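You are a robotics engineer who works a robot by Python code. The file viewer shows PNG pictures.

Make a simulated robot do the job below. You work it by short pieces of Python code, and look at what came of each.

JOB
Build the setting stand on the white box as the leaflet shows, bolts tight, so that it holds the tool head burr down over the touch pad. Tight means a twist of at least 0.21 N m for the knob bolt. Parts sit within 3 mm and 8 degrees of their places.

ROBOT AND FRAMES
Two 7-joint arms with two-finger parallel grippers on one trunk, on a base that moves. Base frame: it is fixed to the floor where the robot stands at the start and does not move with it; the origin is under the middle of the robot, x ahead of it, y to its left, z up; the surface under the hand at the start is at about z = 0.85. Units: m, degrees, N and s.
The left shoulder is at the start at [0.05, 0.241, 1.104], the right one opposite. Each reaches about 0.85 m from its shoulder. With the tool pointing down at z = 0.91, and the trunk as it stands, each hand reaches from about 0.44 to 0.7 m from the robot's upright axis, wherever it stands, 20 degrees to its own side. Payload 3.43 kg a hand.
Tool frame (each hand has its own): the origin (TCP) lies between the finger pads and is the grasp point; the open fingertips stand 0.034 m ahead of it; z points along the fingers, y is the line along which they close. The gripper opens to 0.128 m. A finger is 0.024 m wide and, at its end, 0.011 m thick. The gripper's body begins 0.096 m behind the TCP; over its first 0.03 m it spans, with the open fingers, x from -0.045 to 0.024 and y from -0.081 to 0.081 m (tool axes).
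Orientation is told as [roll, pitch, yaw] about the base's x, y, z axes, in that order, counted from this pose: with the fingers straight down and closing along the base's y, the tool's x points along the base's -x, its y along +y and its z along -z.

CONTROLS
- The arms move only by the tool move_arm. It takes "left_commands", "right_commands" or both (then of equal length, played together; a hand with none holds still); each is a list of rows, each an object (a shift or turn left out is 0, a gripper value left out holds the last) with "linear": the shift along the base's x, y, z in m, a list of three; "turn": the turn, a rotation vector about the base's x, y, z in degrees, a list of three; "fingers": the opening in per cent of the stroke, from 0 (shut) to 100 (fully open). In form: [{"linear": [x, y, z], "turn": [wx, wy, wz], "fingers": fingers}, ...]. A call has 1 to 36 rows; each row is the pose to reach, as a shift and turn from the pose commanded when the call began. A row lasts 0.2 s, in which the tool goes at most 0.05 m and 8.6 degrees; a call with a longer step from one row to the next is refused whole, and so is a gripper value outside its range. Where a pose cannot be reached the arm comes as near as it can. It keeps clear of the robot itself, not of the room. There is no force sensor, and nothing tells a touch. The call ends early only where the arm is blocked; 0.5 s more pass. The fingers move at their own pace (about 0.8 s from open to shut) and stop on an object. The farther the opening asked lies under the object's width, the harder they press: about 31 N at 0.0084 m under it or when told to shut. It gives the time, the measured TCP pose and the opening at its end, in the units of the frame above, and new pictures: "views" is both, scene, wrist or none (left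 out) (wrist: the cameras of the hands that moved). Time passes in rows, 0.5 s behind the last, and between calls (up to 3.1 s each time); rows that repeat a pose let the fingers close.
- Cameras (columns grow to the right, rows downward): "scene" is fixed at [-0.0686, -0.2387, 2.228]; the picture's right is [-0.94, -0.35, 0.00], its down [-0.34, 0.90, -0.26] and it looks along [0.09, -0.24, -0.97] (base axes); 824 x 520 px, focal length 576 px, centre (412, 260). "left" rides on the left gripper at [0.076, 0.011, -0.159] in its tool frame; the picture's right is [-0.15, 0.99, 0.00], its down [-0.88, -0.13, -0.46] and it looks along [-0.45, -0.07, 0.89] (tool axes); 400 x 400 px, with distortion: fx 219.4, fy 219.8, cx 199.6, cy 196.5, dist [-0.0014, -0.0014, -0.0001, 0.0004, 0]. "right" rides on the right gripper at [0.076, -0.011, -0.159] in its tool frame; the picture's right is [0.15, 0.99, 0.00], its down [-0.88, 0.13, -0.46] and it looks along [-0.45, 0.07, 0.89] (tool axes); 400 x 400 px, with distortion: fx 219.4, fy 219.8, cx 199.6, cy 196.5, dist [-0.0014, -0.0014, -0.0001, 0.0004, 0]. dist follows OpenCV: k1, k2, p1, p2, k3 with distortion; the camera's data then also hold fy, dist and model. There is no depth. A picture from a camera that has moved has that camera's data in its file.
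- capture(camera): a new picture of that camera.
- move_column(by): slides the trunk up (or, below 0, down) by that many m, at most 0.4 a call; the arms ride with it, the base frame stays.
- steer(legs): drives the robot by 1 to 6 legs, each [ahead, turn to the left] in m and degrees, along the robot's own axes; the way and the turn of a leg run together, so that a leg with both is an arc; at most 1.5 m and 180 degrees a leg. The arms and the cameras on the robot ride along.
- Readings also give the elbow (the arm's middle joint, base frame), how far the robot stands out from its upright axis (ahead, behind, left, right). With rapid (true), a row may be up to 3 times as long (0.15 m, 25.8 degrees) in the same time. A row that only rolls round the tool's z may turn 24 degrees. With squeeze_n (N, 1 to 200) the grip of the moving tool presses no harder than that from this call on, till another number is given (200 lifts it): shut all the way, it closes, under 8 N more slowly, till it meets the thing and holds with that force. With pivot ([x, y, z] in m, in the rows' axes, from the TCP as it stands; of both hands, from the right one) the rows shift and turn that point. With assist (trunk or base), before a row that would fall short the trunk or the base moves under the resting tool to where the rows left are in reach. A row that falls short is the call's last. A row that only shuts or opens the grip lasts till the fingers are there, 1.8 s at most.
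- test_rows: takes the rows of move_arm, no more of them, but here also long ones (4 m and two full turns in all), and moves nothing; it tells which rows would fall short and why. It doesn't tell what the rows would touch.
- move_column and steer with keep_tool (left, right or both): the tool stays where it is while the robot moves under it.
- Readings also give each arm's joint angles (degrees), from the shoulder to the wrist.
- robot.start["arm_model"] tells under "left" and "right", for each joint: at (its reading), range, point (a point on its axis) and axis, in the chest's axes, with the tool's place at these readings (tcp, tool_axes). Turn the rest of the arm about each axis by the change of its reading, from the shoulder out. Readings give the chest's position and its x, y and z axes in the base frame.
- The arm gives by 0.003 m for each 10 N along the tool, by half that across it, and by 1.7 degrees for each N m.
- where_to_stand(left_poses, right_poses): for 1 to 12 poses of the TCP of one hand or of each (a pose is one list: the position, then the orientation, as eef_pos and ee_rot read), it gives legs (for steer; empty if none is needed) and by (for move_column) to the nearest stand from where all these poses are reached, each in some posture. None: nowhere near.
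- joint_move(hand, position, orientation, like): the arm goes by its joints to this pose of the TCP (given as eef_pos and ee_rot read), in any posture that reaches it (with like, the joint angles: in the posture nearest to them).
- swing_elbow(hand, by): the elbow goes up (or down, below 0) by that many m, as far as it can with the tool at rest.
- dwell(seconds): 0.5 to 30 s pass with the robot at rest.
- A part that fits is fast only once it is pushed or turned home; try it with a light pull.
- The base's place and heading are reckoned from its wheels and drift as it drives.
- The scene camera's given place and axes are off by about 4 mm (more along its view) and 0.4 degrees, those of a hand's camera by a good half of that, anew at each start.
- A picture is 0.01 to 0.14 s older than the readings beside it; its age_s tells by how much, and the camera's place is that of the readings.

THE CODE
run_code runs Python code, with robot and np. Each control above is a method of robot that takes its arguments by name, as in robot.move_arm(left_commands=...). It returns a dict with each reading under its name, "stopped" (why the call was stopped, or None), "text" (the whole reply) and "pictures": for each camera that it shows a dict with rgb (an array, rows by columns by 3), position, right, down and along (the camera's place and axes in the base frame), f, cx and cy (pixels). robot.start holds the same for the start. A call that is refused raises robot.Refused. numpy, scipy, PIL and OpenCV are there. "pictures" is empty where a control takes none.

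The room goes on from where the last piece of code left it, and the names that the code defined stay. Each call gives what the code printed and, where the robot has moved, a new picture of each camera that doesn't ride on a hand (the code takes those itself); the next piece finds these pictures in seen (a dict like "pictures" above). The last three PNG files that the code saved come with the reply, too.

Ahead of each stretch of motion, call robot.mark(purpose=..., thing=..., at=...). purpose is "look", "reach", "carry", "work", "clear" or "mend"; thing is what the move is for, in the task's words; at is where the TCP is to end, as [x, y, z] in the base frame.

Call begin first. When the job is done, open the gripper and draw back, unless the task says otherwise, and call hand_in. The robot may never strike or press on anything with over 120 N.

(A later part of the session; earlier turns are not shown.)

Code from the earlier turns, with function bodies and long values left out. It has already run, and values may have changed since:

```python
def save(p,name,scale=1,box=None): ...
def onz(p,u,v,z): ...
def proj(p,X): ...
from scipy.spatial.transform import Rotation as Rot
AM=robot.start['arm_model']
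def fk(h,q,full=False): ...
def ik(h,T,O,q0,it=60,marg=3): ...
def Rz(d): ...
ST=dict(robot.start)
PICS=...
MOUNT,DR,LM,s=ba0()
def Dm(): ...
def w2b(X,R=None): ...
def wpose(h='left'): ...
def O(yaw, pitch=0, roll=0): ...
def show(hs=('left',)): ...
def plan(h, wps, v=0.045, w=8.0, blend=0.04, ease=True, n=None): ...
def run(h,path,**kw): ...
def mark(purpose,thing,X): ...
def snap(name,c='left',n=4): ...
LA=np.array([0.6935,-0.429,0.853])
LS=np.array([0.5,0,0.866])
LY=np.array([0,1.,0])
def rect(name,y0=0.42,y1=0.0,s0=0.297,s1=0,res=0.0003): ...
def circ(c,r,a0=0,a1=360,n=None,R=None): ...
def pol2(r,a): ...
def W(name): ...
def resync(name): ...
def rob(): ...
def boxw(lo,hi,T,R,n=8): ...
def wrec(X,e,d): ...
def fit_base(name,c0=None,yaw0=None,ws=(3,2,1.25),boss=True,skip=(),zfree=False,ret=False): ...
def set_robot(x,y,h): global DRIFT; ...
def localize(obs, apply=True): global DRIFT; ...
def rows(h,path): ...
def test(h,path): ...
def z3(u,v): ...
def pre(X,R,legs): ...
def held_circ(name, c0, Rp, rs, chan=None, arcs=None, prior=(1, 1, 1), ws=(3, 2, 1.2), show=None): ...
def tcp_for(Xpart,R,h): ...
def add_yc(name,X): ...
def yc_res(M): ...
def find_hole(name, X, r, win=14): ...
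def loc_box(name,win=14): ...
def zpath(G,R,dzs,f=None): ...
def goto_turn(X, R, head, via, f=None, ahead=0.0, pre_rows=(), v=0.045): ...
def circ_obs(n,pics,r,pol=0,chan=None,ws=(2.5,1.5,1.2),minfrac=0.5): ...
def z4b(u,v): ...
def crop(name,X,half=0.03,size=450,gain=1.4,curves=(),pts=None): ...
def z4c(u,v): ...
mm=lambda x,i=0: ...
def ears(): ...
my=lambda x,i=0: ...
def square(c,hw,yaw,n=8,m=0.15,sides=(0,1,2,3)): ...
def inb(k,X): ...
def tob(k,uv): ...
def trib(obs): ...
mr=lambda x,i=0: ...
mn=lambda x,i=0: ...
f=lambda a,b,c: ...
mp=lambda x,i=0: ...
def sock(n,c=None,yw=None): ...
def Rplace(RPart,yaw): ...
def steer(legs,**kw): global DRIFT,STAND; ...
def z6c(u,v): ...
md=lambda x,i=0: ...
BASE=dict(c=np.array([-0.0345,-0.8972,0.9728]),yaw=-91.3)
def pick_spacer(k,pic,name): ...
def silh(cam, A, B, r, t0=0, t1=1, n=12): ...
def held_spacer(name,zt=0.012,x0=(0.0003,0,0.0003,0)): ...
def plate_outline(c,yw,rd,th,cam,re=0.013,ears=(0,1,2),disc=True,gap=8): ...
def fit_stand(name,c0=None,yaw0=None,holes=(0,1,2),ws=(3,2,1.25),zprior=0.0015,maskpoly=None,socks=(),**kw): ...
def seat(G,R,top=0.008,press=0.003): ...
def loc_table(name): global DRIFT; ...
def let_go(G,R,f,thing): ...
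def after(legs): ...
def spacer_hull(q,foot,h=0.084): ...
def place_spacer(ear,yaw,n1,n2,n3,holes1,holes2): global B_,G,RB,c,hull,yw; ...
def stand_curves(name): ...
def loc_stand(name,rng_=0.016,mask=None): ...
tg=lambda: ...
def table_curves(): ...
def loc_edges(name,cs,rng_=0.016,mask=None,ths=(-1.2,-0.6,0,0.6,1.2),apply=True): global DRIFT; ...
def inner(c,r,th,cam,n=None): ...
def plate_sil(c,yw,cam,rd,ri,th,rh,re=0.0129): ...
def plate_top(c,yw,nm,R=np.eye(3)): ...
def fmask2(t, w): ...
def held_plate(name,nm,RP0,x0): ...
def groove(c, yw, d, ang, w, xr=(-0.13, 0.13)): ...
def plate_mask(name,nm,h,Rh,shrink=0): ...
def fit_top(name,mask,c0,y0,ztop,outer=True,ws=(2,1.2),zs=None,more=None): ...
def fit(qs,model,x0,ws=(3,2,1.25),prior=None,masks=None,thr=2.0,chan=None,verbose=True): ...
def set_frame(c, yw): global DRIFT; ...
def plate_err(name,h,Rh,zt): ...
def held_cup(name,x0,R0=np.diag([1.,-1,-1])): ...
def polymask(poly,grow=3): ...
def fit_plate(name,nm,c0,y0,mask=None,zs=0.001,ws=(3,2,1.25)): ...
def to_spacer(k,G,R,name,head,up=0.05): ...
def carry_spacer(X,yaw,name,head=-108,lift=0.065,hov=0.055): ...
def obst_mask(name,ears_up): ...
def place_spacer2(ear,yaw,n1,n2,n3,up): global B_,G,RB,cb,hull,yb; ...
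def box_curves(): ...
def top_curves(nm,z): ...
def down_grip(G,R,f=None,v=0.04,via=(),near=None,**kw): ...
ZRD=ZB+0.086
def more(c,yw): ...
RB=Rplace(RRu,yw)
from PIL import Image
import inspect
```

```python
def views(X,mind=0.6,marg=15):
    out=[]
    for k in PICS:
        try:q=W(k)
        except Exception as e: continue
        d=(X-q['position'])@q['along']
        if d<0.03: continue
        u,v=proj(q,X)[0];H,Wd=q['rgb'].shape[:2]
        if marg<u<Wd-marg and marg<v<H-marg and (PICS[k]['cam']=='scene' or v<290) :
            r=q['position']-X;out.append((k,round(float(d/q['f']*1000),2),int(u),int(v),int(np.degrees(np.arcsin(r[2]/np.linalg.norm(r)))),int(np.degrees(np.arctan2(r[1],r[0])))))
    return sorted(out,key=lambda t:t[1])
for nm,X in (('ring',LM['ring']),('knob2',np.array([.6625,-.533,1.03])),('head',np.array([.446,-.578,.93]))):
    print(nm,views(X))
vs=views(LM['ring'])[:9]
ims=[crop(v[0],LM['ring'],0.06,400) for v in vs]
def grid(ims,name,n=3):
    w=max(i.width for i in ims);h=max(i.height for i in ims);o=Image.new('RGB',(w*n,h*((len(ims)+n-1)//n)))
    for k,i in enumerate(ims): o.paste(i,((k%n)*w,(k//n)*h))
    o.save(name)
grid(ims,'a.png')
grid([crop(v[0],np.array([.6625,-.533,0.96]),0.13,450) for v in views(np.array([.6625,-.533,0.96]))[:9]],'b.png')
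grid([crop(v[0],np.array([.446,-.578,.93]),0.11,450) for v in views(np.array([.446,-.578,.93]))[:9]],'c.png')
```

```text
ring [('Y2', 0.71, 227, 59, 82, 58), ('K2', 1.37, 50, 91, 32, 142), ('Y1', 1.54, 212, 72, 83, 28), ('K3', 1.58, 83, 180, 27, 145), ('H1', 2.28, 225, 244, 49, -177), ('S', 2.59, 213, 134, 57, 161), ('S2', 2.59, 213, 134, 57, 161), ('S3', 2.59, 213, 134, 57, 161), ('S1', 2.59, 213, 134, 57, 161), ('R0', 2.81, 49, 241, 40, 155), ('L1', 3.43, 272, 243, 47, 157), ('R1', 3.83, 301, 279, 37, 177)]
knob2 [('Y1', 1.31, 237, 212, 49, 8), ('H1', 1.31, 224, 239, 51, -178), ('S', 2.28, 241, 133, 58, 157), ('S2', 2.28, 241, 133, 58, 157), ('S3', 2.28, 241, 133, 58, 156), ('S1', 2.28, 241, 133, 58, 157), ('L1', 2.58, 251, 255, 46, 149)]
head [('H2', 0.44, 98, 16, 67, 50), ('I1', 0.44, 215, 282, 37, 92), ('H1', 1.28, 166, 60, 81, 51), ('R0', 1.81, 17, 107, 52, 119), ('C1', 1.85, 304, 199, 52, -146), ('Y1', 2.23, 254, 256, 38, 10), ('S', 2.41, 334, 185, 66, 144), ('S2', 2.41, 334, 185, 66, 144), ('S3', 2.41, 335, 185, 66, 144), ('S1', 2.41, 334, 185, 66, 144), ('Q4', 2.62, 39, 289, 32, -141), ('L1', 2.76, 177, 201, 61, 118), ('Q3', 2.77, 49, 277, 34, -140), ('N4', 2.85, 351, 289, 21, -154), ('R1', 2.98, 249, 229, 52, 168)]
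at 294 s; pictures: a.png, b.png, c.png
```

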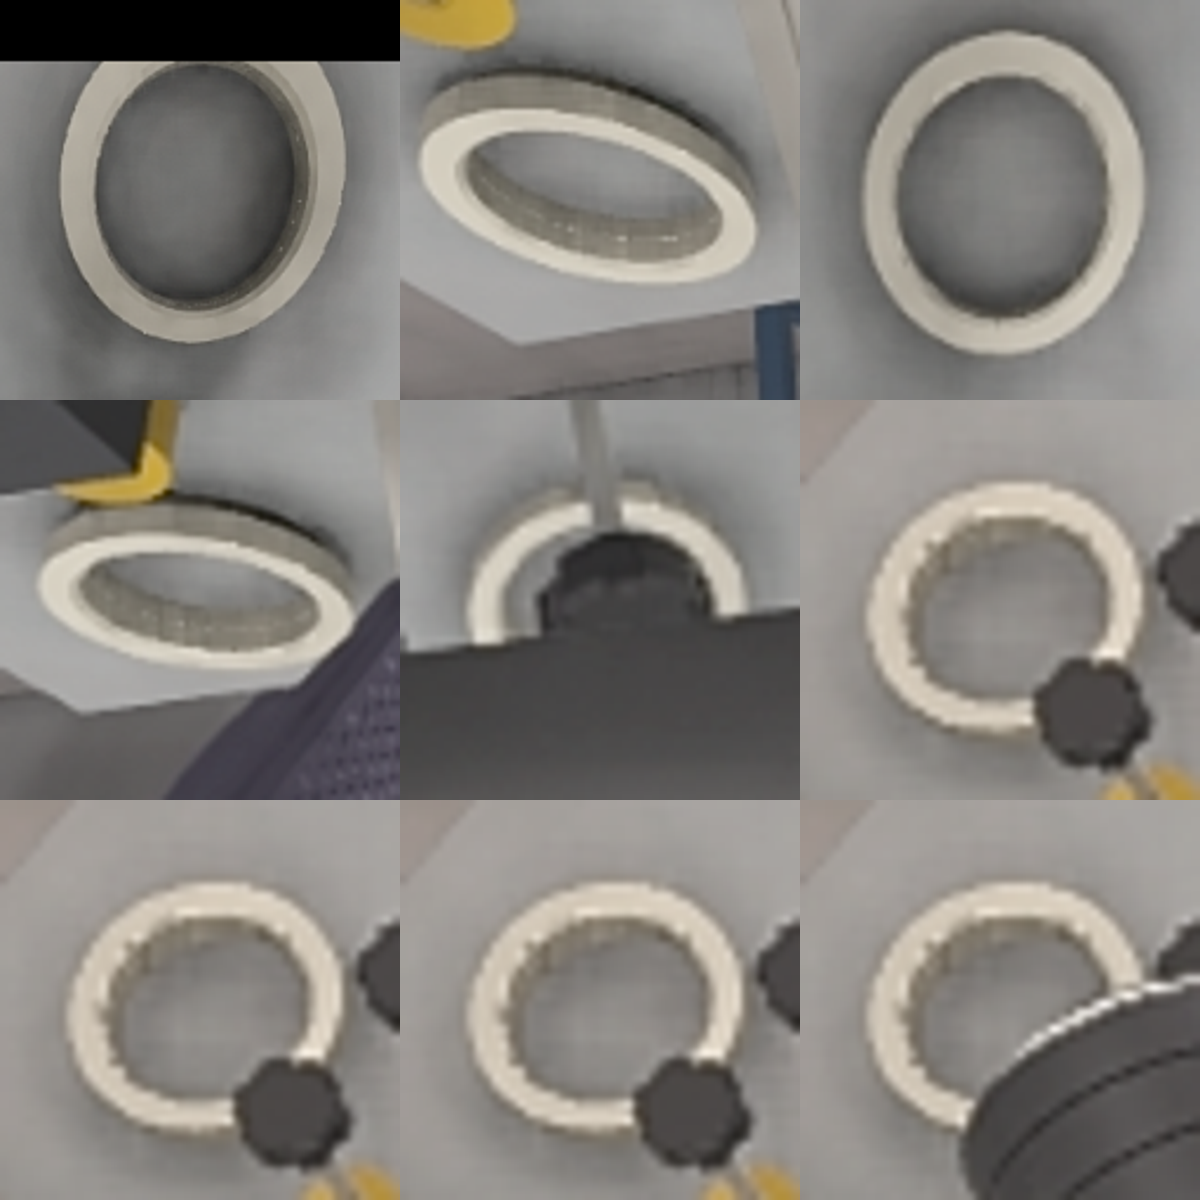

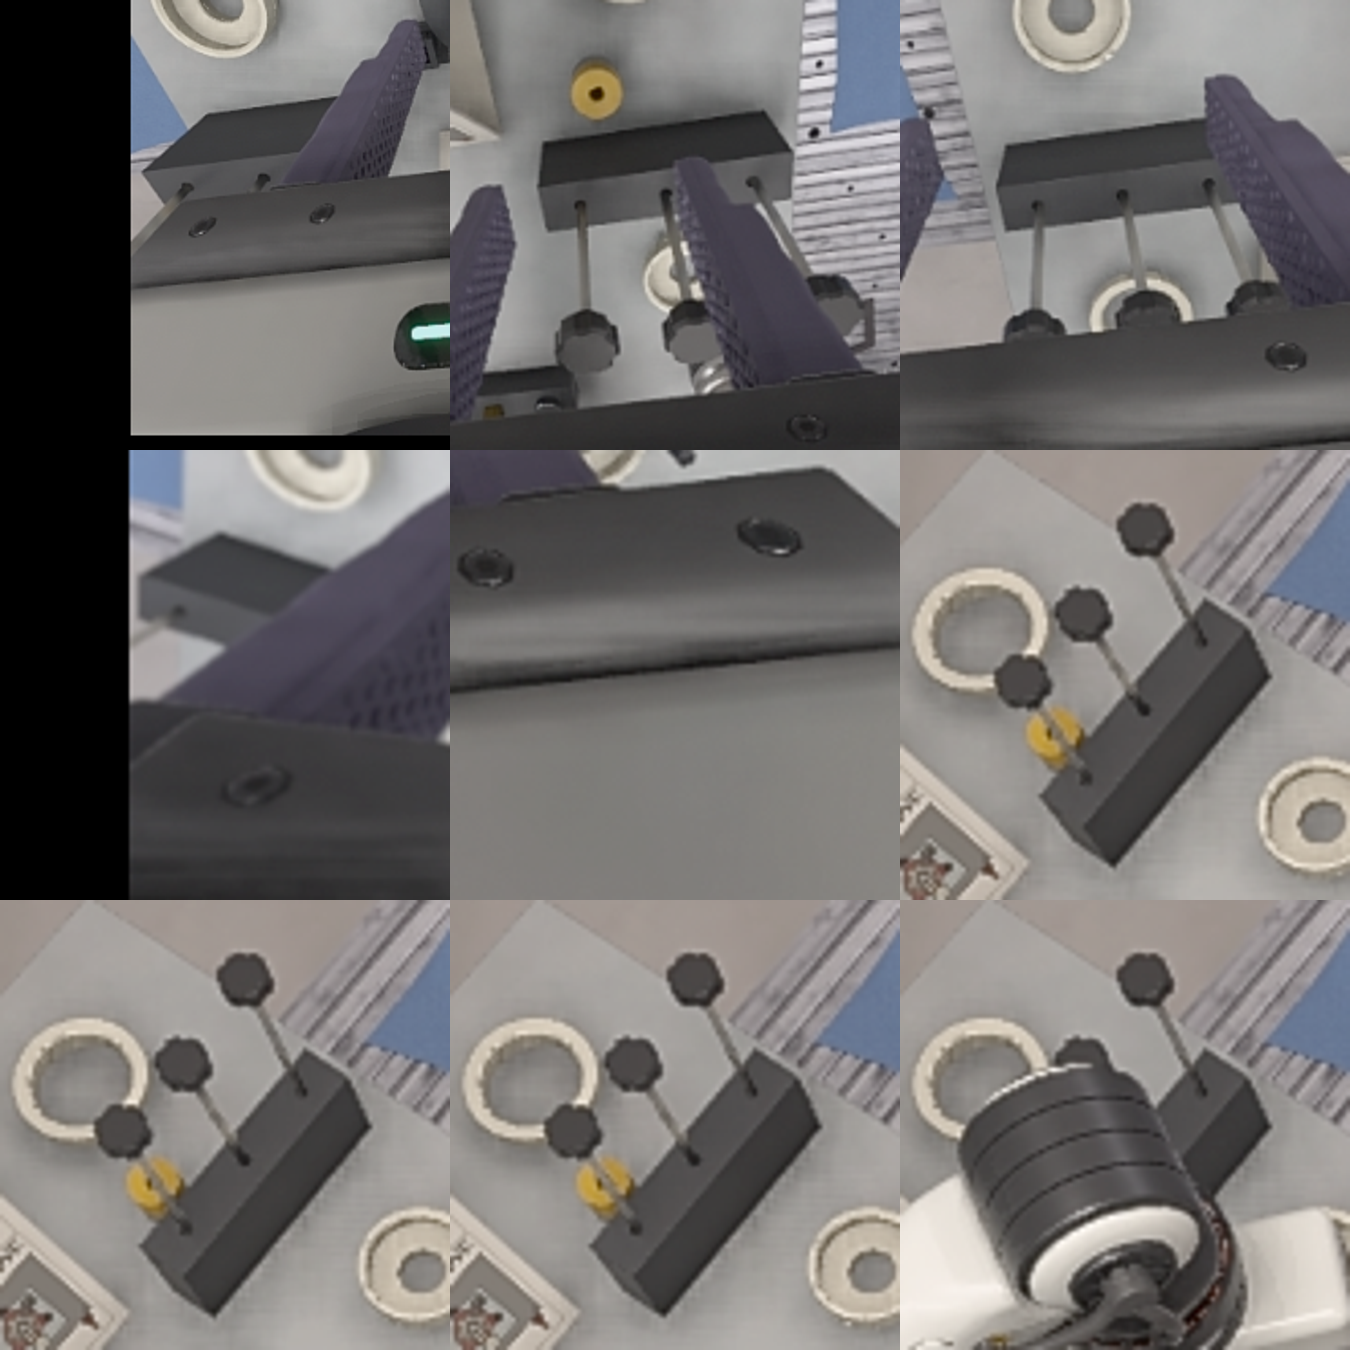

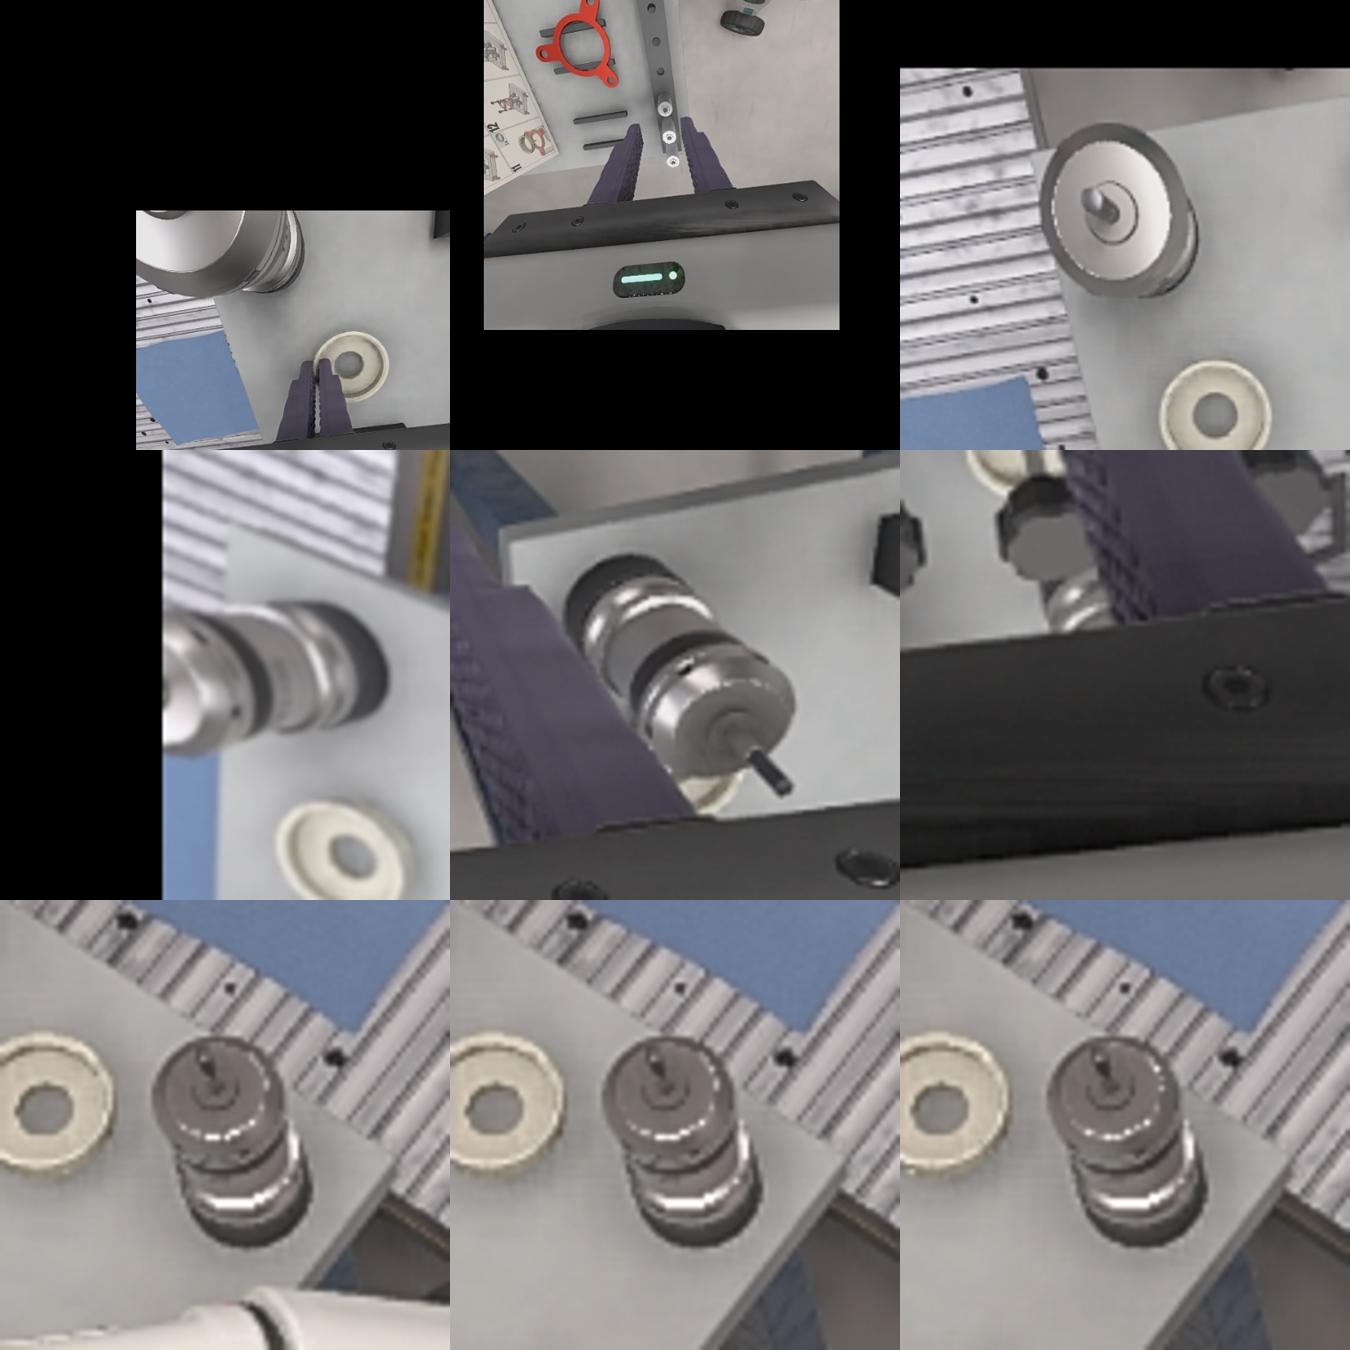

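```python
qs=[W('K2'),W('K3'),W('Y1'),W('Y2')]
def azc(q,C): r=q['position']-C;return np.degrees(np.arctan2(r[1],r[0]))
def m(x,i):
    C=np.array([x[6+2*i],x[7+2*i],x[0]]);a=azc(qs[i],C)
    cs=[circ(C,x[1],n=80)]
    if i<2: cs+=[circ(C-[0,0,x[2]],x[1],a-70,a+70,n=30),circ(C-[0,0,x[3]],x[4],a+130,a+230,n=24),circ(C,x[5],a-60,a+60,n=24)]
    else: cs+=[circ(C-[0,0,x[3]],x[4],a+130,a+230,n=24)]
    return cs
x0=[0.8658,0.042,0.010,0.016,0.0315,0.033]+[0.8098,-0.528]*4
x=fit(qs,m,x0,ws=(3,2,1.25),thr=2)
grid([crop(k,LM['ring'],0.06,600,curves=m(x,i)) for i,k in enumerate(['K2','K3','Y1','Y2'])],'a.png',2)
print(rob(),ST['chest position'])
q_now=ST['left_joint angles']
def chestpose(X,R,st):
    Q=Rz(st[2]).T;return Q@(np.array(X)-[st[0],st[1],st[3]]),Q@R
def feas2(X,R,st,h='left',seeds=None,marg=4):
    T,Ot=chestpose(X,R,st)
    for q0 in (seeds or [q_now,[90,40,-80,80,0,80,0],[90,40,-80,80,-80,80,-100],[90,90,-80,80,-80,80,100],[120,120,-90,30,-60,80,-100],[120,120,-90,30,-60,80,100],[150,100,-90,30,0,80,0],[60,110,-30,30,-60,80,0]]):
        q,e=ik(h,T,Ot,q0,marg=marg,it=50)
        if e<1e-3: return q.round(0)
    return None
print('check',feas2(*wpose(),(*rob(),1.2074)))
for hd in (-108,-100,-90,-80,-70):
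  for cz in (1.2,1.1):
    st=(rob()[0],rob()[1],hd,cz)
    print(hd,cz,'ring',feas2([.81,-.529,.892],O(180),st),feas2([.81,-.529,.892],O(90),st),'bolt',feas2([.6635,-.534,1.05],O(180),st))
```

```text
fit [ 0.8675  0.0419  0.0097  0.0181  0.0324  0.0337  0.8102 -0.5277  0.8111 -0.5275  0.8096 -0.5278  0.8102 -0.5275] n 491 med px 0.09
[  -0.0373   -0.4147 -108.1108] [-0.111, -0.4056, 1.2074]
check [121.  32. -97.  89. -65. 100.  74.]
-108 1.2 ring None None bolt None
-108 1.1 ring None None bolt None
-100 1.2 ring None None bolt [ 93. 136. -74.  84. -94. 108.  47.]
-100 1.1 ring None None bolt [ 71. 136. -59.  75. -81. 111.  44.]
-90 1.2 ring None None bolt [ 91. 122. -75.  86. -92. 106.  53.]
-90 1.1 ring [ 105.   91.  -82.   15. -112.   96.   13.] [ 103.   91.  -80.   15. -112.   95.  -77.] bolt [ 66. 123. -50.  78. -81. 111.  51.]
-80 1.2 ring None None bolt [ 86. 107. -72.  85. -90. 105.  58.]
-80 1.1 ring [ 106.   75. -119.   12.  -76.   91.   16.] [ 104.   75. -112.   12.  -81.   92.  -74.] bolt [ 48. 109. -30.  77. -81. 111.  56.]
-70 1.2 ring None None bolt [ 125.   90. -109.   81.  -93.  106.   61.]
-70 1.1 ring None None bolt [ -3. 109.  13.  72. -74. 105.  57.]
at 294 s; pictures: a.png
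```

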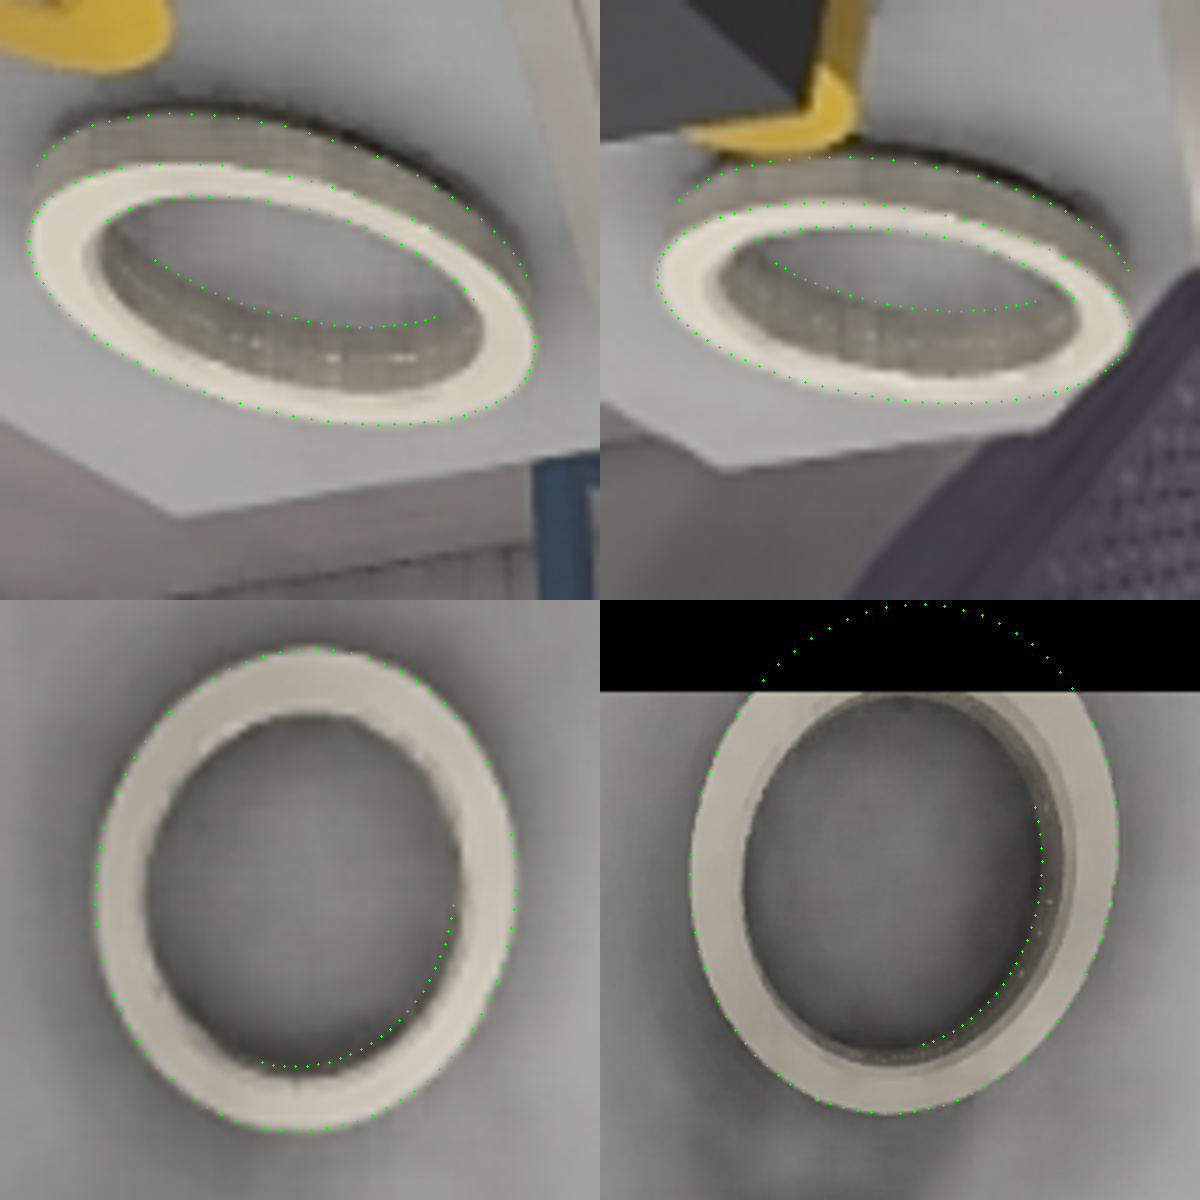

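```python
RING=np.array([0.8101,-0.5277,0.8675])
x0,y0,_=rob()
EARS=[BASE['c']+pol2(.068,BASE['yaw']+120*k) for k in range(3)]
print(np.round(EARS,4))
for hd in (-100,-96,-92,-88):
    st=(x0,y0,hd,1.2074)
    print(hd,[ (p,feas2([.81,-.528,.893],O(180,p),st)) for p in (-8,-12,-16)])
    print('   bolts',[feas2([.6635,y,z],O(180),st) for y in (-.4795,-.589) for z in (1.07,1.16)])
for cz in (1.2074,1.23):
  for hd in (-96,-108,-115,-122):
    st=(x0,y0,hd,cz)
    print(cz,hd,[feas2([*EARS[k][:2],1.38],O(90),st,marg=1) for k in range(3)])
```

```text
[[-0.036  -0.9652  0.9728]
 [ 0.0251 -0.8645  0.9728]
 [-0.0926 -0.8619  0.9728]]
-100 [(-8, array([ 118.,  118., -101.,   37., -112.,   81.,   20.])), (-12, array([ 117.,  123., -100.,   47., -115.,   79.,   25.])), (-16, array([ 118.,  127., -100.,   54., -118.,   76.,   29.]))]
   bolts [array([ 91., 142., -72.,  83., -93., 109.,  40.]), array([ 73., 142., -61.,  75., -81., 111.,  38.]), array([ 88., 129., -72.,  81., -92., 107.,  52.]), array([ 68., 129., -54.,  73., -82., 111.,  50.])]
-96 [(-8, array([ 120.,  115., -107.,   40., -109.,   80.,   24.])), (-12, array([ 119.,  119., -106.,   49., -113.,   78.,   29.])), (-16, array([ 119.,  123., -105.,   57., -117.,   76.,   33.]))]
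   bolts [array([ 90., 138., -72.,  85., -91., 108.,  43.]), array([ 71., 138., -59.,  77., -80., 111.,  41.]), array([ 89., 123., -72.,  82., -92., 108.,  55.]), array([ 65., 124., -51.,  74., -82., 111.,  52.])]
-92 [(-8, array([ 123.,  111., -115.,   42., -106.,   79.,   27.])), (-12, array([ 123.,  115., -112.,   51., -112.,   78.,   32.])), (-16, array([ 123.,  119., -111.,   58., -117.,   76.,   35.]))]
   bolts [array([ 91., 132., -72.,  86., -92., 109.,  46.]), array([ 70., 132., -56.,  78., -80., 111.,  44.]), array([ 88., 117., -71.,  82., -91., 107.,  57.]), array([ 61., 118., -45.,  74., -81., 111.,  55.])]
-88 [(-8, array([ 135.,  107., -125.,   43., -108.,   80.,   29.])), (-12, array([ 133.,  111., -120.,   52., -115.,   79.,   33.])), (-16, array([ 133.,  115., -118.,   59., -120.,   78.,   37.]))]
   bolts [array([ 92., 126., -72.,  87., -92., 109.,  49.]), array([ 68., 127., -53.,  79., -80., 111.,  46.]), array([ 87., 111., -70.,  82., -91., 107.,  59.]), array([ 53., 113., -37.,  74., -82., 111.,  56.])]
1.2074 -96 [None, array([ 153.,    1., -139.,   44.,  -20.,  114.,   35.]), None]
1.2074 -108 [None, array([ 158.,   19., -130.,   61.,  -32.,  114.,   49.]), None]
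1.2074 -115 [None, array([ 164.,   26., -136.,   69.,  -32.,  114.,   53.]), array([ 154.,    9., -130.,   52.,  -28.,  114.,   58.])]
1.2074 -122 [None, None, array([ 157.,   18., -129.,   61.,  -32.,  114.,   64.])]
1.23 -96 [None, array([ 146.,   10., -115.,   52.,  -39.,  114.,   47.]), None]
1.23 -108 [None, array([ 152.,   25., -118.,   68.,  -40.,  114.,   57.]), array([ 145.,    6., -115.,   49.,  -37.,  114.,   60.])]
1.23 -115 [None, array([ 159.,   32., -125.,   75.,  -39.,  114.,   61.]), array([ 147.,   16., -114.,   59.,  -40.,  114.,   67.])]
1.23 -122 [array([ 151.,   22., -140.,   50.,  -38.,  114.,   46.]), array([ -7., 146.,  38.,  81., -34., 112.,  59.]), array([ 151.,   25., -117.,   68.,  -40.,  114.,   72.])]
at 294 s; pictures: none, as the robot has not moved
```

```python
SEEDS=[[120,32,-97,88,-65,100,74],[120,32,-97,88,-65,100,-120],[90,120,-75,80,-90,100,-130],[90,120,-75,80,-90,100,50],[60,60,-40,100,0,40,0],[60,60,-40,100,90,-40,-90],[20,90,-30,100,-60,80,100],[100,90,-100,110,60,60,-100],[30,40,0,110,-90,80,0]]
def elb(q,st,h='left'):
    p=fk(h,q,True)[2][3];return (Rz(st[2])@p+[st[0],st[1],st[3]]).round(2)
for hd in (-96,-92):
    st=(x0,y0,hd,1.2074);print('HEAD',hd)
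    for p in (20,30):
      for yaw in (-120,-150):
        R=O(yaw,p)
        print(p,yaw,[feas2(np.array([*EARS[k][:2],1.352])-R@[0,0,0.022],R,st,seeds=SEEDS[1:3]) for k in range(3)])
      for yaw in (0,-45):
        R=O(yaw,p)
        print('  rack',p,yaw,[feas2(np.array([.6635,y,z])-R@[0,0,0.022],R,st,seeds=SEEDS[1:3]) for y in (-.4795,-.589) for z in (1.042,1.13)])
print(ST['right_joint angles'],AM['right']['range'])
for hd in (-96,):
    st=(x0,y0,hd,1.2074)
    for p in (45,60):
        R=O(-31.3,p);X=BASE['c']+pol2(.058,148.7)-R@[0,0,.034]
        q=feas2(X,R,st,'right',seeds=[ST['right_joint angles']]);print('right',p,q,None if q is None else elb(q,st,'right'))
show(('left','right'))
```

```text
HEAD -96
20 -120 [array([ 132.,    5.,  -87.,   40.,  -72.,  106., -163.]), array([ 137.,   26.,  -82.,   76.,  -64.,  108., -145.]), array([ 136.,    7.,  -82.,   61.,  -66.,  105., -141.])]
20 -150 [None, None, None]
  rack 20 0 [None, array([  91.,  143.,  -59.,  103., -101.,  109., -130.]), array([  95.,  132.,  -77.,  106., -107.,  100., -114.]), array([  79.,  130.,  -57.,  100.,  -98.,  105., -116.])]
  rack 20 -45 [None, None, array([ 107.,  137.,  -76.,  103., -102.,   97., -168.]), array([  97.,  131.,  -59.,   96.,  -96.,  107., -168.])]
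30 -120 [array([ 131.,   16.,  -84.,   62.,  -75.,   96., -153.]), array([ 137.,   33.,  -81.,   88.,  -67.,   99., -140.]), array([ 137.,   14.,  -81.,   76.,  -70.,   96., -134.])]
30 -150 [None, array([ 118.,   31.,  -55.,   82.,  -72.,  110., -168.]), array([ 129.,   19.,  -75.,   74.,  -65.,   94., -166.])]
  rack 30 0 [None, None, array([  86.,  136.,  -78.,  116., -113.,   90., -105.]), array([  92.,  129.,  -62.,  111., -111.,  109., -113.])]
  rack 30 -45 [None, None, None, array([ 107.,  136.,  -62.,  105., -101.,  102., -168.])]
HEAD -92
20 -120 [array([ 128.,   -4.,  -71.,   30.,  -87.,  110., -168.]), array([ 136.,   22.,  -82.,   72.,  -64.,  107., -148.]), array([ 136.,    2.,  -81.,   56.,  -66.,  104., -145.])]
20 -150 [None, None, None]
  rack 20 0 [array([  95.,  143.,  -75.,  110., -105.,   97., -125.]), array([  87.,  139.,  -59.,  104.,  -98.,  107., -127.]), array([  92.,  126.,  -77.,  106., -106.,   99., -111.]), array([  75.,  124.,  -54.,  100.,  -97.,  104., -114.])]
  rack 20 -45 [None, None, array([ 115.,  130.,  -80.,  103., -106.,  102., -167.]), array([  97.,  125.,  -60.,   97.,  -96.,  106., -165.])]
30 -120 [array([ 130.,   11.,  -83.,   56.,  -75.,   95., -156.]), array([ 136.,   29.,  -80.,   85.,  -67.,   98., -143.]), array([ 136.,   10.,  -80.,   73.,  -70.,   95., -137.])]
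30 -150 [None, None, array([ 126.,   13.,  -70.,   70.,  -68.,   96., -168.])]
  rack 30 0 [None, array([  91.,  143.,  -61.,  115., -105.,  102., -123.]), array([ 104.,  128.,  -84.,  116., -120.,  101., -108.]), array([  88.,  124.,  -61.,  110., -110.,  108., -110.])]
  rack 30 -45 [None, None, array([ 120.,  138.,  -82.,  112., -110.,   95., -168.]), array([ 104.,  132.,  -64.,  106.,  -99.,   99., -165.])]
[1.4, 126.6, 40.5, 100.7, -40.8, 114.8, -144.3] [[-66.0, 170.0], [-23.0, 147.0], [-147.0, 147.0], [2.0, 144.0], [-164.0, 164.0], [-115.0, 115.0], [-172.0, 172.0]]
right 45 [ -62.  143.   48.  122. -107.   16. -149.] [-0.48 -0.65  1.32]
right 60 None None
stopped None t 294.2 robot [-0.1132, -0.4071, -118.2] chest z 1.2074
left w [-0.0344 -0.9026  1.1675] rpy [-0.2  0.7 88.7] open 0.0933 q [120.6, 32.2, -97.5, 88.4, -65.0, 99.7, 73.6] elbow [ 0.242 -0.808  1.348] cmd-meas mm [ 0.4  0.3 -3.3]
right w [-0.446  -0.5777  1.3073] rpy [   0.     0.1 -108.2] open 0.1279 q [1.4, 126.6, 40.5, 100.7, -40.8, 114.8, -144.3] elbow [-0.514 -0.322  1.404] cmd-meas mm [ 0.9 -0.  -0.2]
at 294 s; pictures: none, as the robot has not moved
```

```python
HEADC=np.array([0.446,-0.578])
st=(x0,y0,-96,1.2074)
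def OH(az,roll=0,el=0):
    # horizontal tool pointing along az; roll=0: camera up
    return O(az,90-el)@Rot.from_euler('z',roll,degrees=True).as_matrix()
print(OH(0).round(2))
for az in (-90,-60,-45,-30,0,30,60,90):
    for roll in (0,180):
        q=feas2([*HEADC,0.87],OH(az,roll),st,seeds=SEEDS)
        print('pick',az,roll,q,None if q is None else elb(q,st))
for az in (-90,-120,-150,-180):
    for roll in (0,180):
        qq=[feas2([*BASE['c'][:2],z],OH(az,roll),st,seeds=SEEDS) for z in (1.19,1.34)]
        print('put',az,roll,qq,[None if q is None else elb(q,st) for q in qq])
```

```text
[[-0.  0.  1.]
 [ 0.  1.  0.]
 [-1.  0. -0.]]
pick -90 0 [-61.  -2.  49.  94. -21.  64.  53.] [ 0.23 -0.23  1.05]
pick -90 180 [ -39.  -13.   76.   94.  -51.   79. -106.] [ 0.17 -0.3   0.97]
pick -60 0 [-62. -18.  40. 111.   2.  39.  25.] [ 0.14 -0.23  1.05]
pick -60 180 [ -62.  -18.   40.  111.    2.   39. -155.] [ 0.14 -0.23  1.05]
pick -45 0 None None
pick -45 180 None None
pick -30 0 [-57.  45. -25. 120. 107. 111. -49.] [ 0.43 -0.33  1.07]
pick -30 180 [ -57.   45.  -25.  120.  -73. -110.  -49.] [ 0.43 -0.33  1.07]
pick 0 0 [-40. -19.  17. 118.  82.  72. -74.] [ 0.12 -0.31  0.97]
pick 0 180 [-40. -16.  15. 118.  84.  76. 105.] [ 0.14 -0.3   0.97]
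pick 30 0 [-15. -17.  27. 106.  83.  96. -86.] [ 0.12 -0.42  0.91]
pick 30 180 [-14. -19.  29. 106.  81.  94.  95.] [ 0.11 -0.43  0.92]
pick 60 0 [ 19. -18.  61.  88.  66. 100. -83.] [ 0.11 -0.59  0.93]
pick 60 180 [ 20. -19.  63.  88.  65.  99.  98.] [ 0.1  -0.59  0.93]
pick 90 0 [ 42.  -1.  91.  67.  52. 110. -71.] [ 0.19 -0.7   0.98]
pick 90 180 None None
put -90 0 [array([ 127.,    4., -121.,  131., -145.,  109.,  -45.]), array([ 165.,    6., -124.,  125.,   60.,  -76.,  128.])] [array([ 0.18, -0.74,  1.39]), array([ 0.2 , -0.58,  1.5 ])]
put -90 180 [array([ 129.,    3., -122.,  131., -144.,  107.,  137.]), array([ 146.,   16., -108.,  125., -130.,   94.,  115.])] [array([ 0.17, -0.74,  1.39]), array([ 0.25, -0.67,  1.46])]
put -120 0 [None, array([ 165.,   31., -134.,  136.,   24.,  -48.,  129.])] [None, array([ 0.34, -0.59,  1.47])]
put -120 180 [None, array([ 127.,   46.,  -95.,  136., -148.,   64.,   93.])] [None, array([ 0.39, -0.7 ,  1.34])]
put -150 0 [array([ 108.,   62., -114.,  131.,  -40.,  -17.,  132.]), array([ 150.,   53., -132.,  125.,  -45.,   -8.,  168.])] [array([ 0.44, -0.67,  1.25]), array([ 0.42, -0.62,  1.37])]
put -150 180 [array([  71.,   63.,  -72.,  131., -160.,   13.,   63.]), array([ 109.,   61.,  -83.,  124., -113.,   18.,   42.])] [array([ 0.45, -0.67,  1.16]), array([ 0.44, -0.67,  1.26])]
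put -180 0 [array([ 79.,  57., -80., 104.,  -9.,  38.,  95.]), array([101.,  54., -81.,  99., -11.,  41., 117.])] [array([ 0.43, -0.7 ,  1.18]), array([ 0.41, -0.71,  1.25])]
put -180 180 [array([ 61.,  53., -55., 104., -31.,  42., -68.]), array([ 82.,  49., -54.,  99., -35.,  46., -46.])] [array([ 0.41, -0.69,  1.12]), array([ 0.4 , -0.73,  1.19])]
at 294 s; pictures: none, as the robot has not moved
```

```python
G=np.array([-0.0341,-0.9022,1.1682])
RRG=O(180,-7)
GR=np.array([RING[0],RING[1],RING[2]-0.0082])-RRG@[0,0,0.034]
HOV=GR+[-0.005,-0.012,0.075]
let_go(G,RB,84,'red plate')
mark('reach','ring',GR)
ok=goto_turn(HOV,RRG,-96.0,via=[(G+[0,0,0.055],RB,84),([0.27,-0.96,1.215],O(112,-3),84),([0.58,-0.89,1.13],O(142,-6),82)],f=82)
print(ok);snap('U1');show();save(W('U1'),'a.png',2.5)
```

```text
left hand would fall short: row 13, 14, 15, 16, 17, 18, 19, 20, 21, 22, 23, 24 (row 13: joint 1, 6 at its end (1 is at the shoulder); short by 0.028 m and 2.0 degrees; another posture of the arm reaches the last pose; with assist the robot looks for a place from which the rows are in reach)
False
stopped None t 295.3 robot [-0.1132, -0.4071, -118.2] chest z 1.2072
left w [-0.0344 -0.9026  1.1674] rpy [-0.1  0.7 88.7] open 0.1072 q [120.6, 32.2, -97.5, 88.5, -65.0, 99.7, 73.6] elbow [ 0.242 -0.808  1.348] cmd-meas mm [0.3 0.4 0.3]
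at 295 s; pictures: scene, a.png
```

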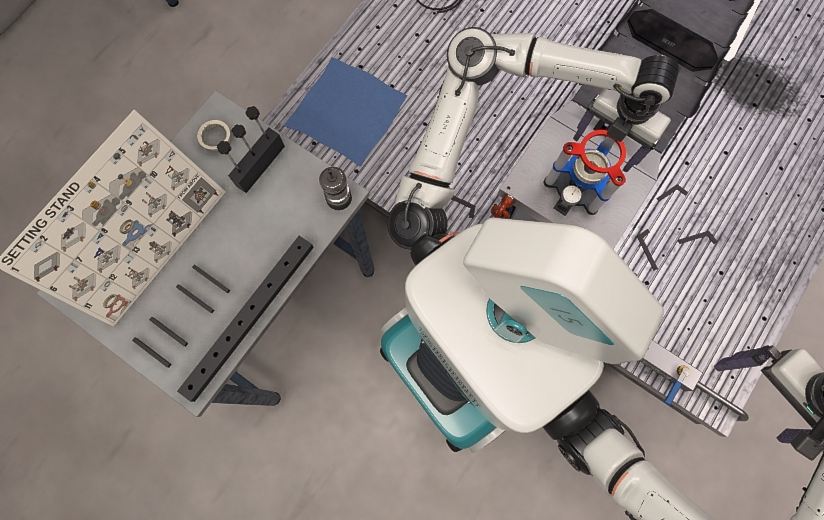

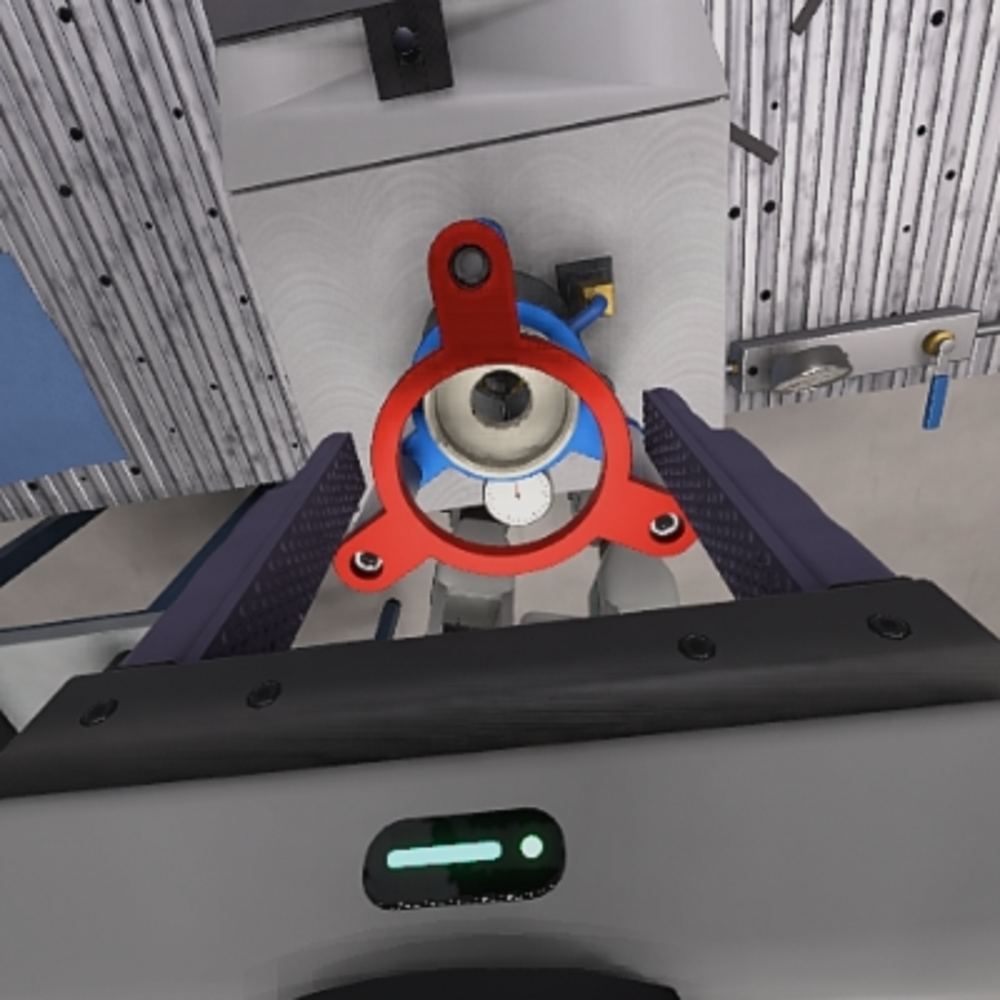

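```python
def vtest(hd,wps,h='left',first=()):
    legs=[[0,float(hd-rob()[2])]]
    path=[(*w2b(X,R),None) for X,R in first]+[(*w2b(*pre(X,R,legs)),None) for X,R in wps]
    return robot.test_rows(**{h+'_commands':rows(h,path)})['text']
up=[(G+[0,0,0.055],RB),([0.2,-0.96,1.215],O(105,-3))]
for hd in (-88,-84,-80,-76):
    for p in (-8,-12,-16):
        R=O(180,p);g=np.array([RING[0],RING[1],RING[2]-0.0082])-R@[0,0,0.034]
        print(hd,p,vtest(hd,[(g+[-.02,-.04,0.13],R),(g+[0,0,0.075],R),(g,R)],first=up)[:170])
```

```text
-88 -8 left hand would fall short: row 3, 4, 5 (row 3: joint 1, 6 at its end (1 is at the shoulder); short by 0.326 m and 34.0 degrees; another posture of the arm reaches the la
-88 -12 left hand would fall short: row 3, 4, 5 (row 3: joint 1, 6 at its end (1 is at the shoulder); short by 0.329 m and 34.0 degrees; another posture of the arm reaches the la
-88 -16 left hand would fall short: row 3, 4, 5 (row 3: joint 1, 6 at its end (1 is at the shoulder); short by 0.33 m and 35.0 degrees; another posture of the arm reaches the las
-84 -8 every row is in reach
-84 -12 every row is in reach
-84 -16 every row is in reach
-80 -8 every row is in reach
-80 -12 every row is in reach
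-80 -16 every row is in reach
-76 -8 every row is in reach
-76 -12 every row is in reach
-76 -16 every row is in reach
at 295 s; pictures: scene
```

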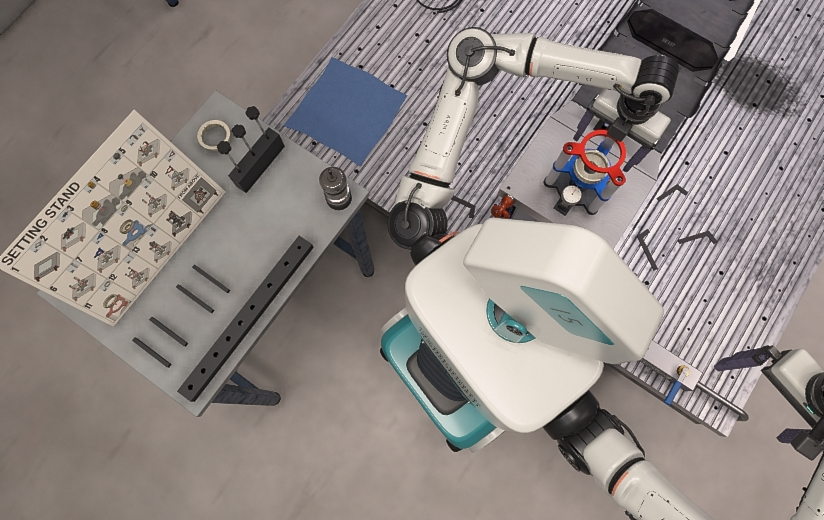

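```python
def kp(X,R,d=0.022): return np.array(X)-R@[0,0,d]
for hd in (-82,-78):
    R=O(95,-8);g=BASE['c']+[0,0,ZRD+0.002]-R@[0,0,0.034]
    print(hd,'ring put',vtest(hd,[(g+[0,0,0.04],R),(g,R)],first=up[:1])[:150])
    for p in (30,40):
        for yaw in (-110,):
            R=O(yaw,p)
            for k in range(3):
                pre_=[([0.25,-0.9,1.2],O(20,0)),([0.2,-0.9,1.25],O(-60,10))]
                print(hd,p,'ear',k,vtest(hd,pre_+[(kp([*EARS[k][:2],1.362],R),R),(kp([*EARS[k][:2],1.17],R),R)],first=up[:1])[:150])
        for yaw in (-45,0,45):
            R=O(yaw,p)
            print(hd,p,'rack yaw',yaw,vtest(hd,[([0.3,-0.9,1.2],O(45,10)),([0.6,-0.72,1.15],R)]+[(kp([.6635,y,z],R),R) for y in (-.589,-.4795) for z in (1.13,1.042,1.13)],first=up[:1])[:150])
```

```text
-82 ring put every row is in reach
-82 30 ear 0 every row is in reach
-82 30 ear 1 every row is in reach
-82 30 ear 2 every row is in reach
-82 30 rack yaw -45 every row is in reach
-82 30 rack yaw 0 left hand would fall short: row 4, 5, 6, 7, 8, 9 (row 4: joint 1, 6 at its end (1 is at the shoulder); short by 0.092 m and 0.0 degrees; another postu
-82 30 rack yaw 45 left hand would fall short: row 4, 5, 6, 7, 8, 9 (row 4: joint 3, 6 at its end (1 is at the shoulder); short by 0.081 m and 0.0 degrees; another postu
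-82 40 ear 0 every row is in reach
-82 40 ear 1 every row is in reach
-82 40 ear 2 every row is in reach
-82 40 rack yaw -45 left hand would fall short: row 8, 9 (row 8: joint 2, 7 at its end (1 is at the shoulder); short by 0.044 m and 1.0 degrees; another posture of the ar
-82 40 rack yaw 0 left hand would fall short: row 4, 5, 6 (row 4: joint 1, 3, 6 at its end (1 is at the shoulder); short by 0.095 m and 0.0 degrees; another posture of 
-82 40 rack yaw 45 left hand would fall short: row 4, 5, 6, 7, 8, 9 (row 4: joint 3, 6 at its end (1 is at the shoulder); short by 0.098 m and 0.0 degrees; another postu
-78 ring put every row is in reach
-78 30 ear 0 left hand would fall short: row 4 (row 4: the arm would meet the robot's body; short by 0.02 m and 4.0 degrees; another posture of the arm reaches the
-78 30 ear 1 every row is in reach
-78 30 ear 2 every row is in reach
-78 30 rack yaw -45 every row is in reach
-78 30 rack yaw 0 every row is in reach
-78 30 rack yaw 45 left hand would fall short: row 4, 6, 7, 8, 9 (row 4: joint 3, 6 at its end (1 is at the shoulder); short by 0.024 m and 0.0 degrees; another posture 
-78 40 ear 0 every row is in reach
-78 40 ear 1 every row is in reach
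-78 40 ear 2 every row is in reach
-78 40 rack yaw -45 every row is in reach
-78 40 rack yaw 0 every row is in reach
-78 40 rack yaw 45 left hand would fall short: row 4, 5, 6, 7, 8, 9 (row 4: joint 3, 6 at its end (1 is at the shoulder); short by 0.04 m and 0.0 degrees; another postur
at 295 s; pictures: scene
```

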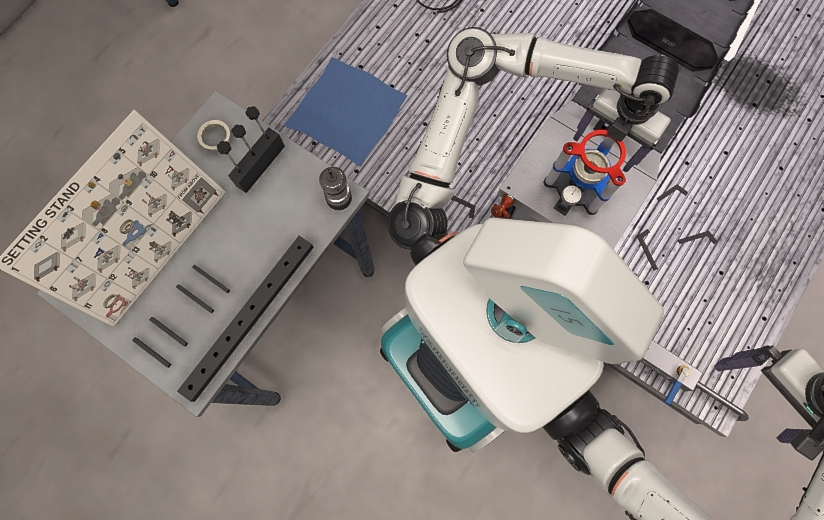

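```python
RRG=O(180,-8)
GR=np.array([RING[0],RING[1],RING[2]-0.0082])-RRG@[0,0,0.034]
HOV=GR+[-0.010,-0.012,0.075]
mark('reach','ring',GR)
ok=goto_turn(HOV,RRG,-80.5,via=[(G+[0,0,0.055],RB,84),([0.2,-0.96,1.215],O(105,-3),84)],f=82)
print(ok);snap('U1');show();save(W('U1'),'a.png',2.5)
```

```text
every row is in reach
taken [ -0.035  -0.412 -80.453] t 301.6
True
stopped None t 301.6 robot [-0.1104, -0.4053, -91.4] chest z 1.2046
left w [ 0.7974 -0.5437  0.9682] rpy [  0.    8.  179.6] open 0.105 q [129.7, 94.7, -124.1, 51.9, -100.8, 86.1, 38.3] elbow [ 0.515 -0.372  1.19 ] cmd-meas mm [0. 0. 0.]
at 302 s; pictures: scene, a.png
```

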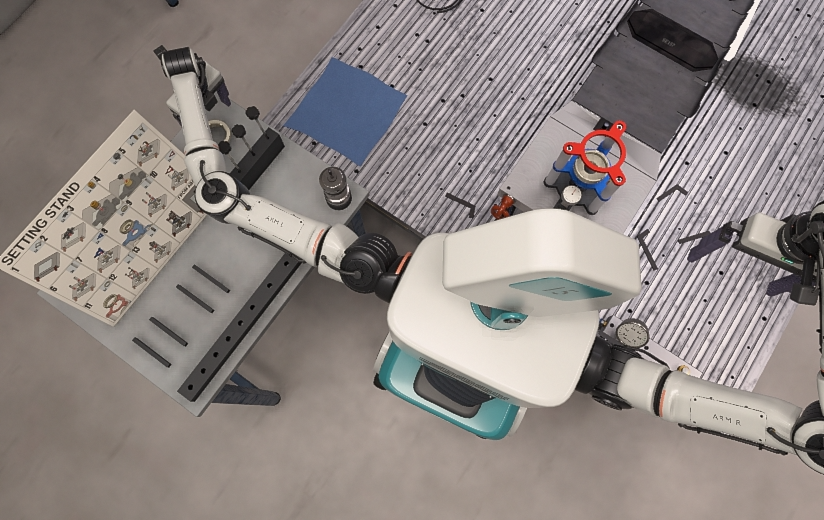

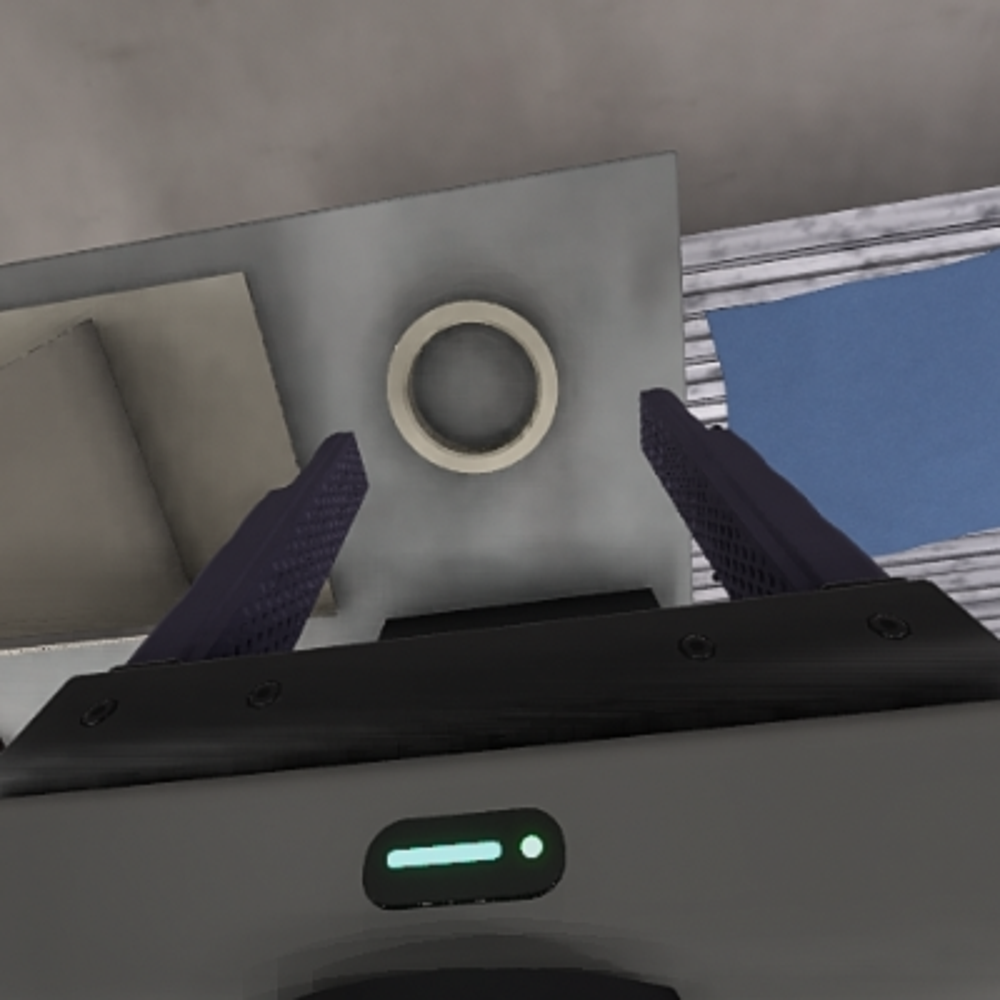

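```python
q=W('U1');c0=onz(q,472/2.5,386/2.5,RING[2])
def m(x,i=0): return [circ(x[:3],0.0419,n=90)]
x=fit(q,m,c0,ws=(3,2,1.25),thr=4);print('free z',x)
xr=fit(q,m,c0,ws=(3,2,1.25),thr=4,prior=[1,1,0.0004]);print(xr,'shift',(xr-RING)*1e3)
crop('U1',xr,0.06,700,curves=m(xr)).save('a.png')
print('table corner',onz(q,676/2.5,152/2.5,.8495),onz(q,692/2.5,590/2.5,.8495),onz(q,5/2.5,264/2.5,.8495),'rack',onz(q,388/2.5,620/2.5,.8495),onz(q,654/2.5,588/2.5,.8495))
GR=np.array([xr[0],xr[1],xr[2]-0.0084])-RRG@[0,0,0.034]
st=(*rob(),ST['chest position'][2]);qq,e=ik('left',*chestpose(GR,RRG,st),ST['left_joint angles']);print(qq,e,elb(qq,st),GR)
```

```text
fit [ 0.8115 -0.5291  0.867 ] n 90 med px 0.06
free z [ 0.8115 -0.5291  0.867 ]
fit [ 0.8115 -0.5291  0.8672] n 90 med px 0.07
[ 0.8115 -0.5291  0.8672] shift [ 1.4483 -1.4156 -0.2553]
table corner [ 0.902  -0.6371  0.8495] [ 0.6758 -0.6358  0.8495] [ 0.905  -0.3089  0.8495] rack [ 0.6807 -0.454   0.8495] [ 0.6802 -0.614   0.8495]
[ 122.5763   91.1143 -141.8817   45.5339  -81.3617   69.2775   34.9223] 0.00014918081397001124 [ 0.52 -0.38  1.19] [ 0.8068 -0.5291  0.8925]
at 302 s; pictures: a.png
```

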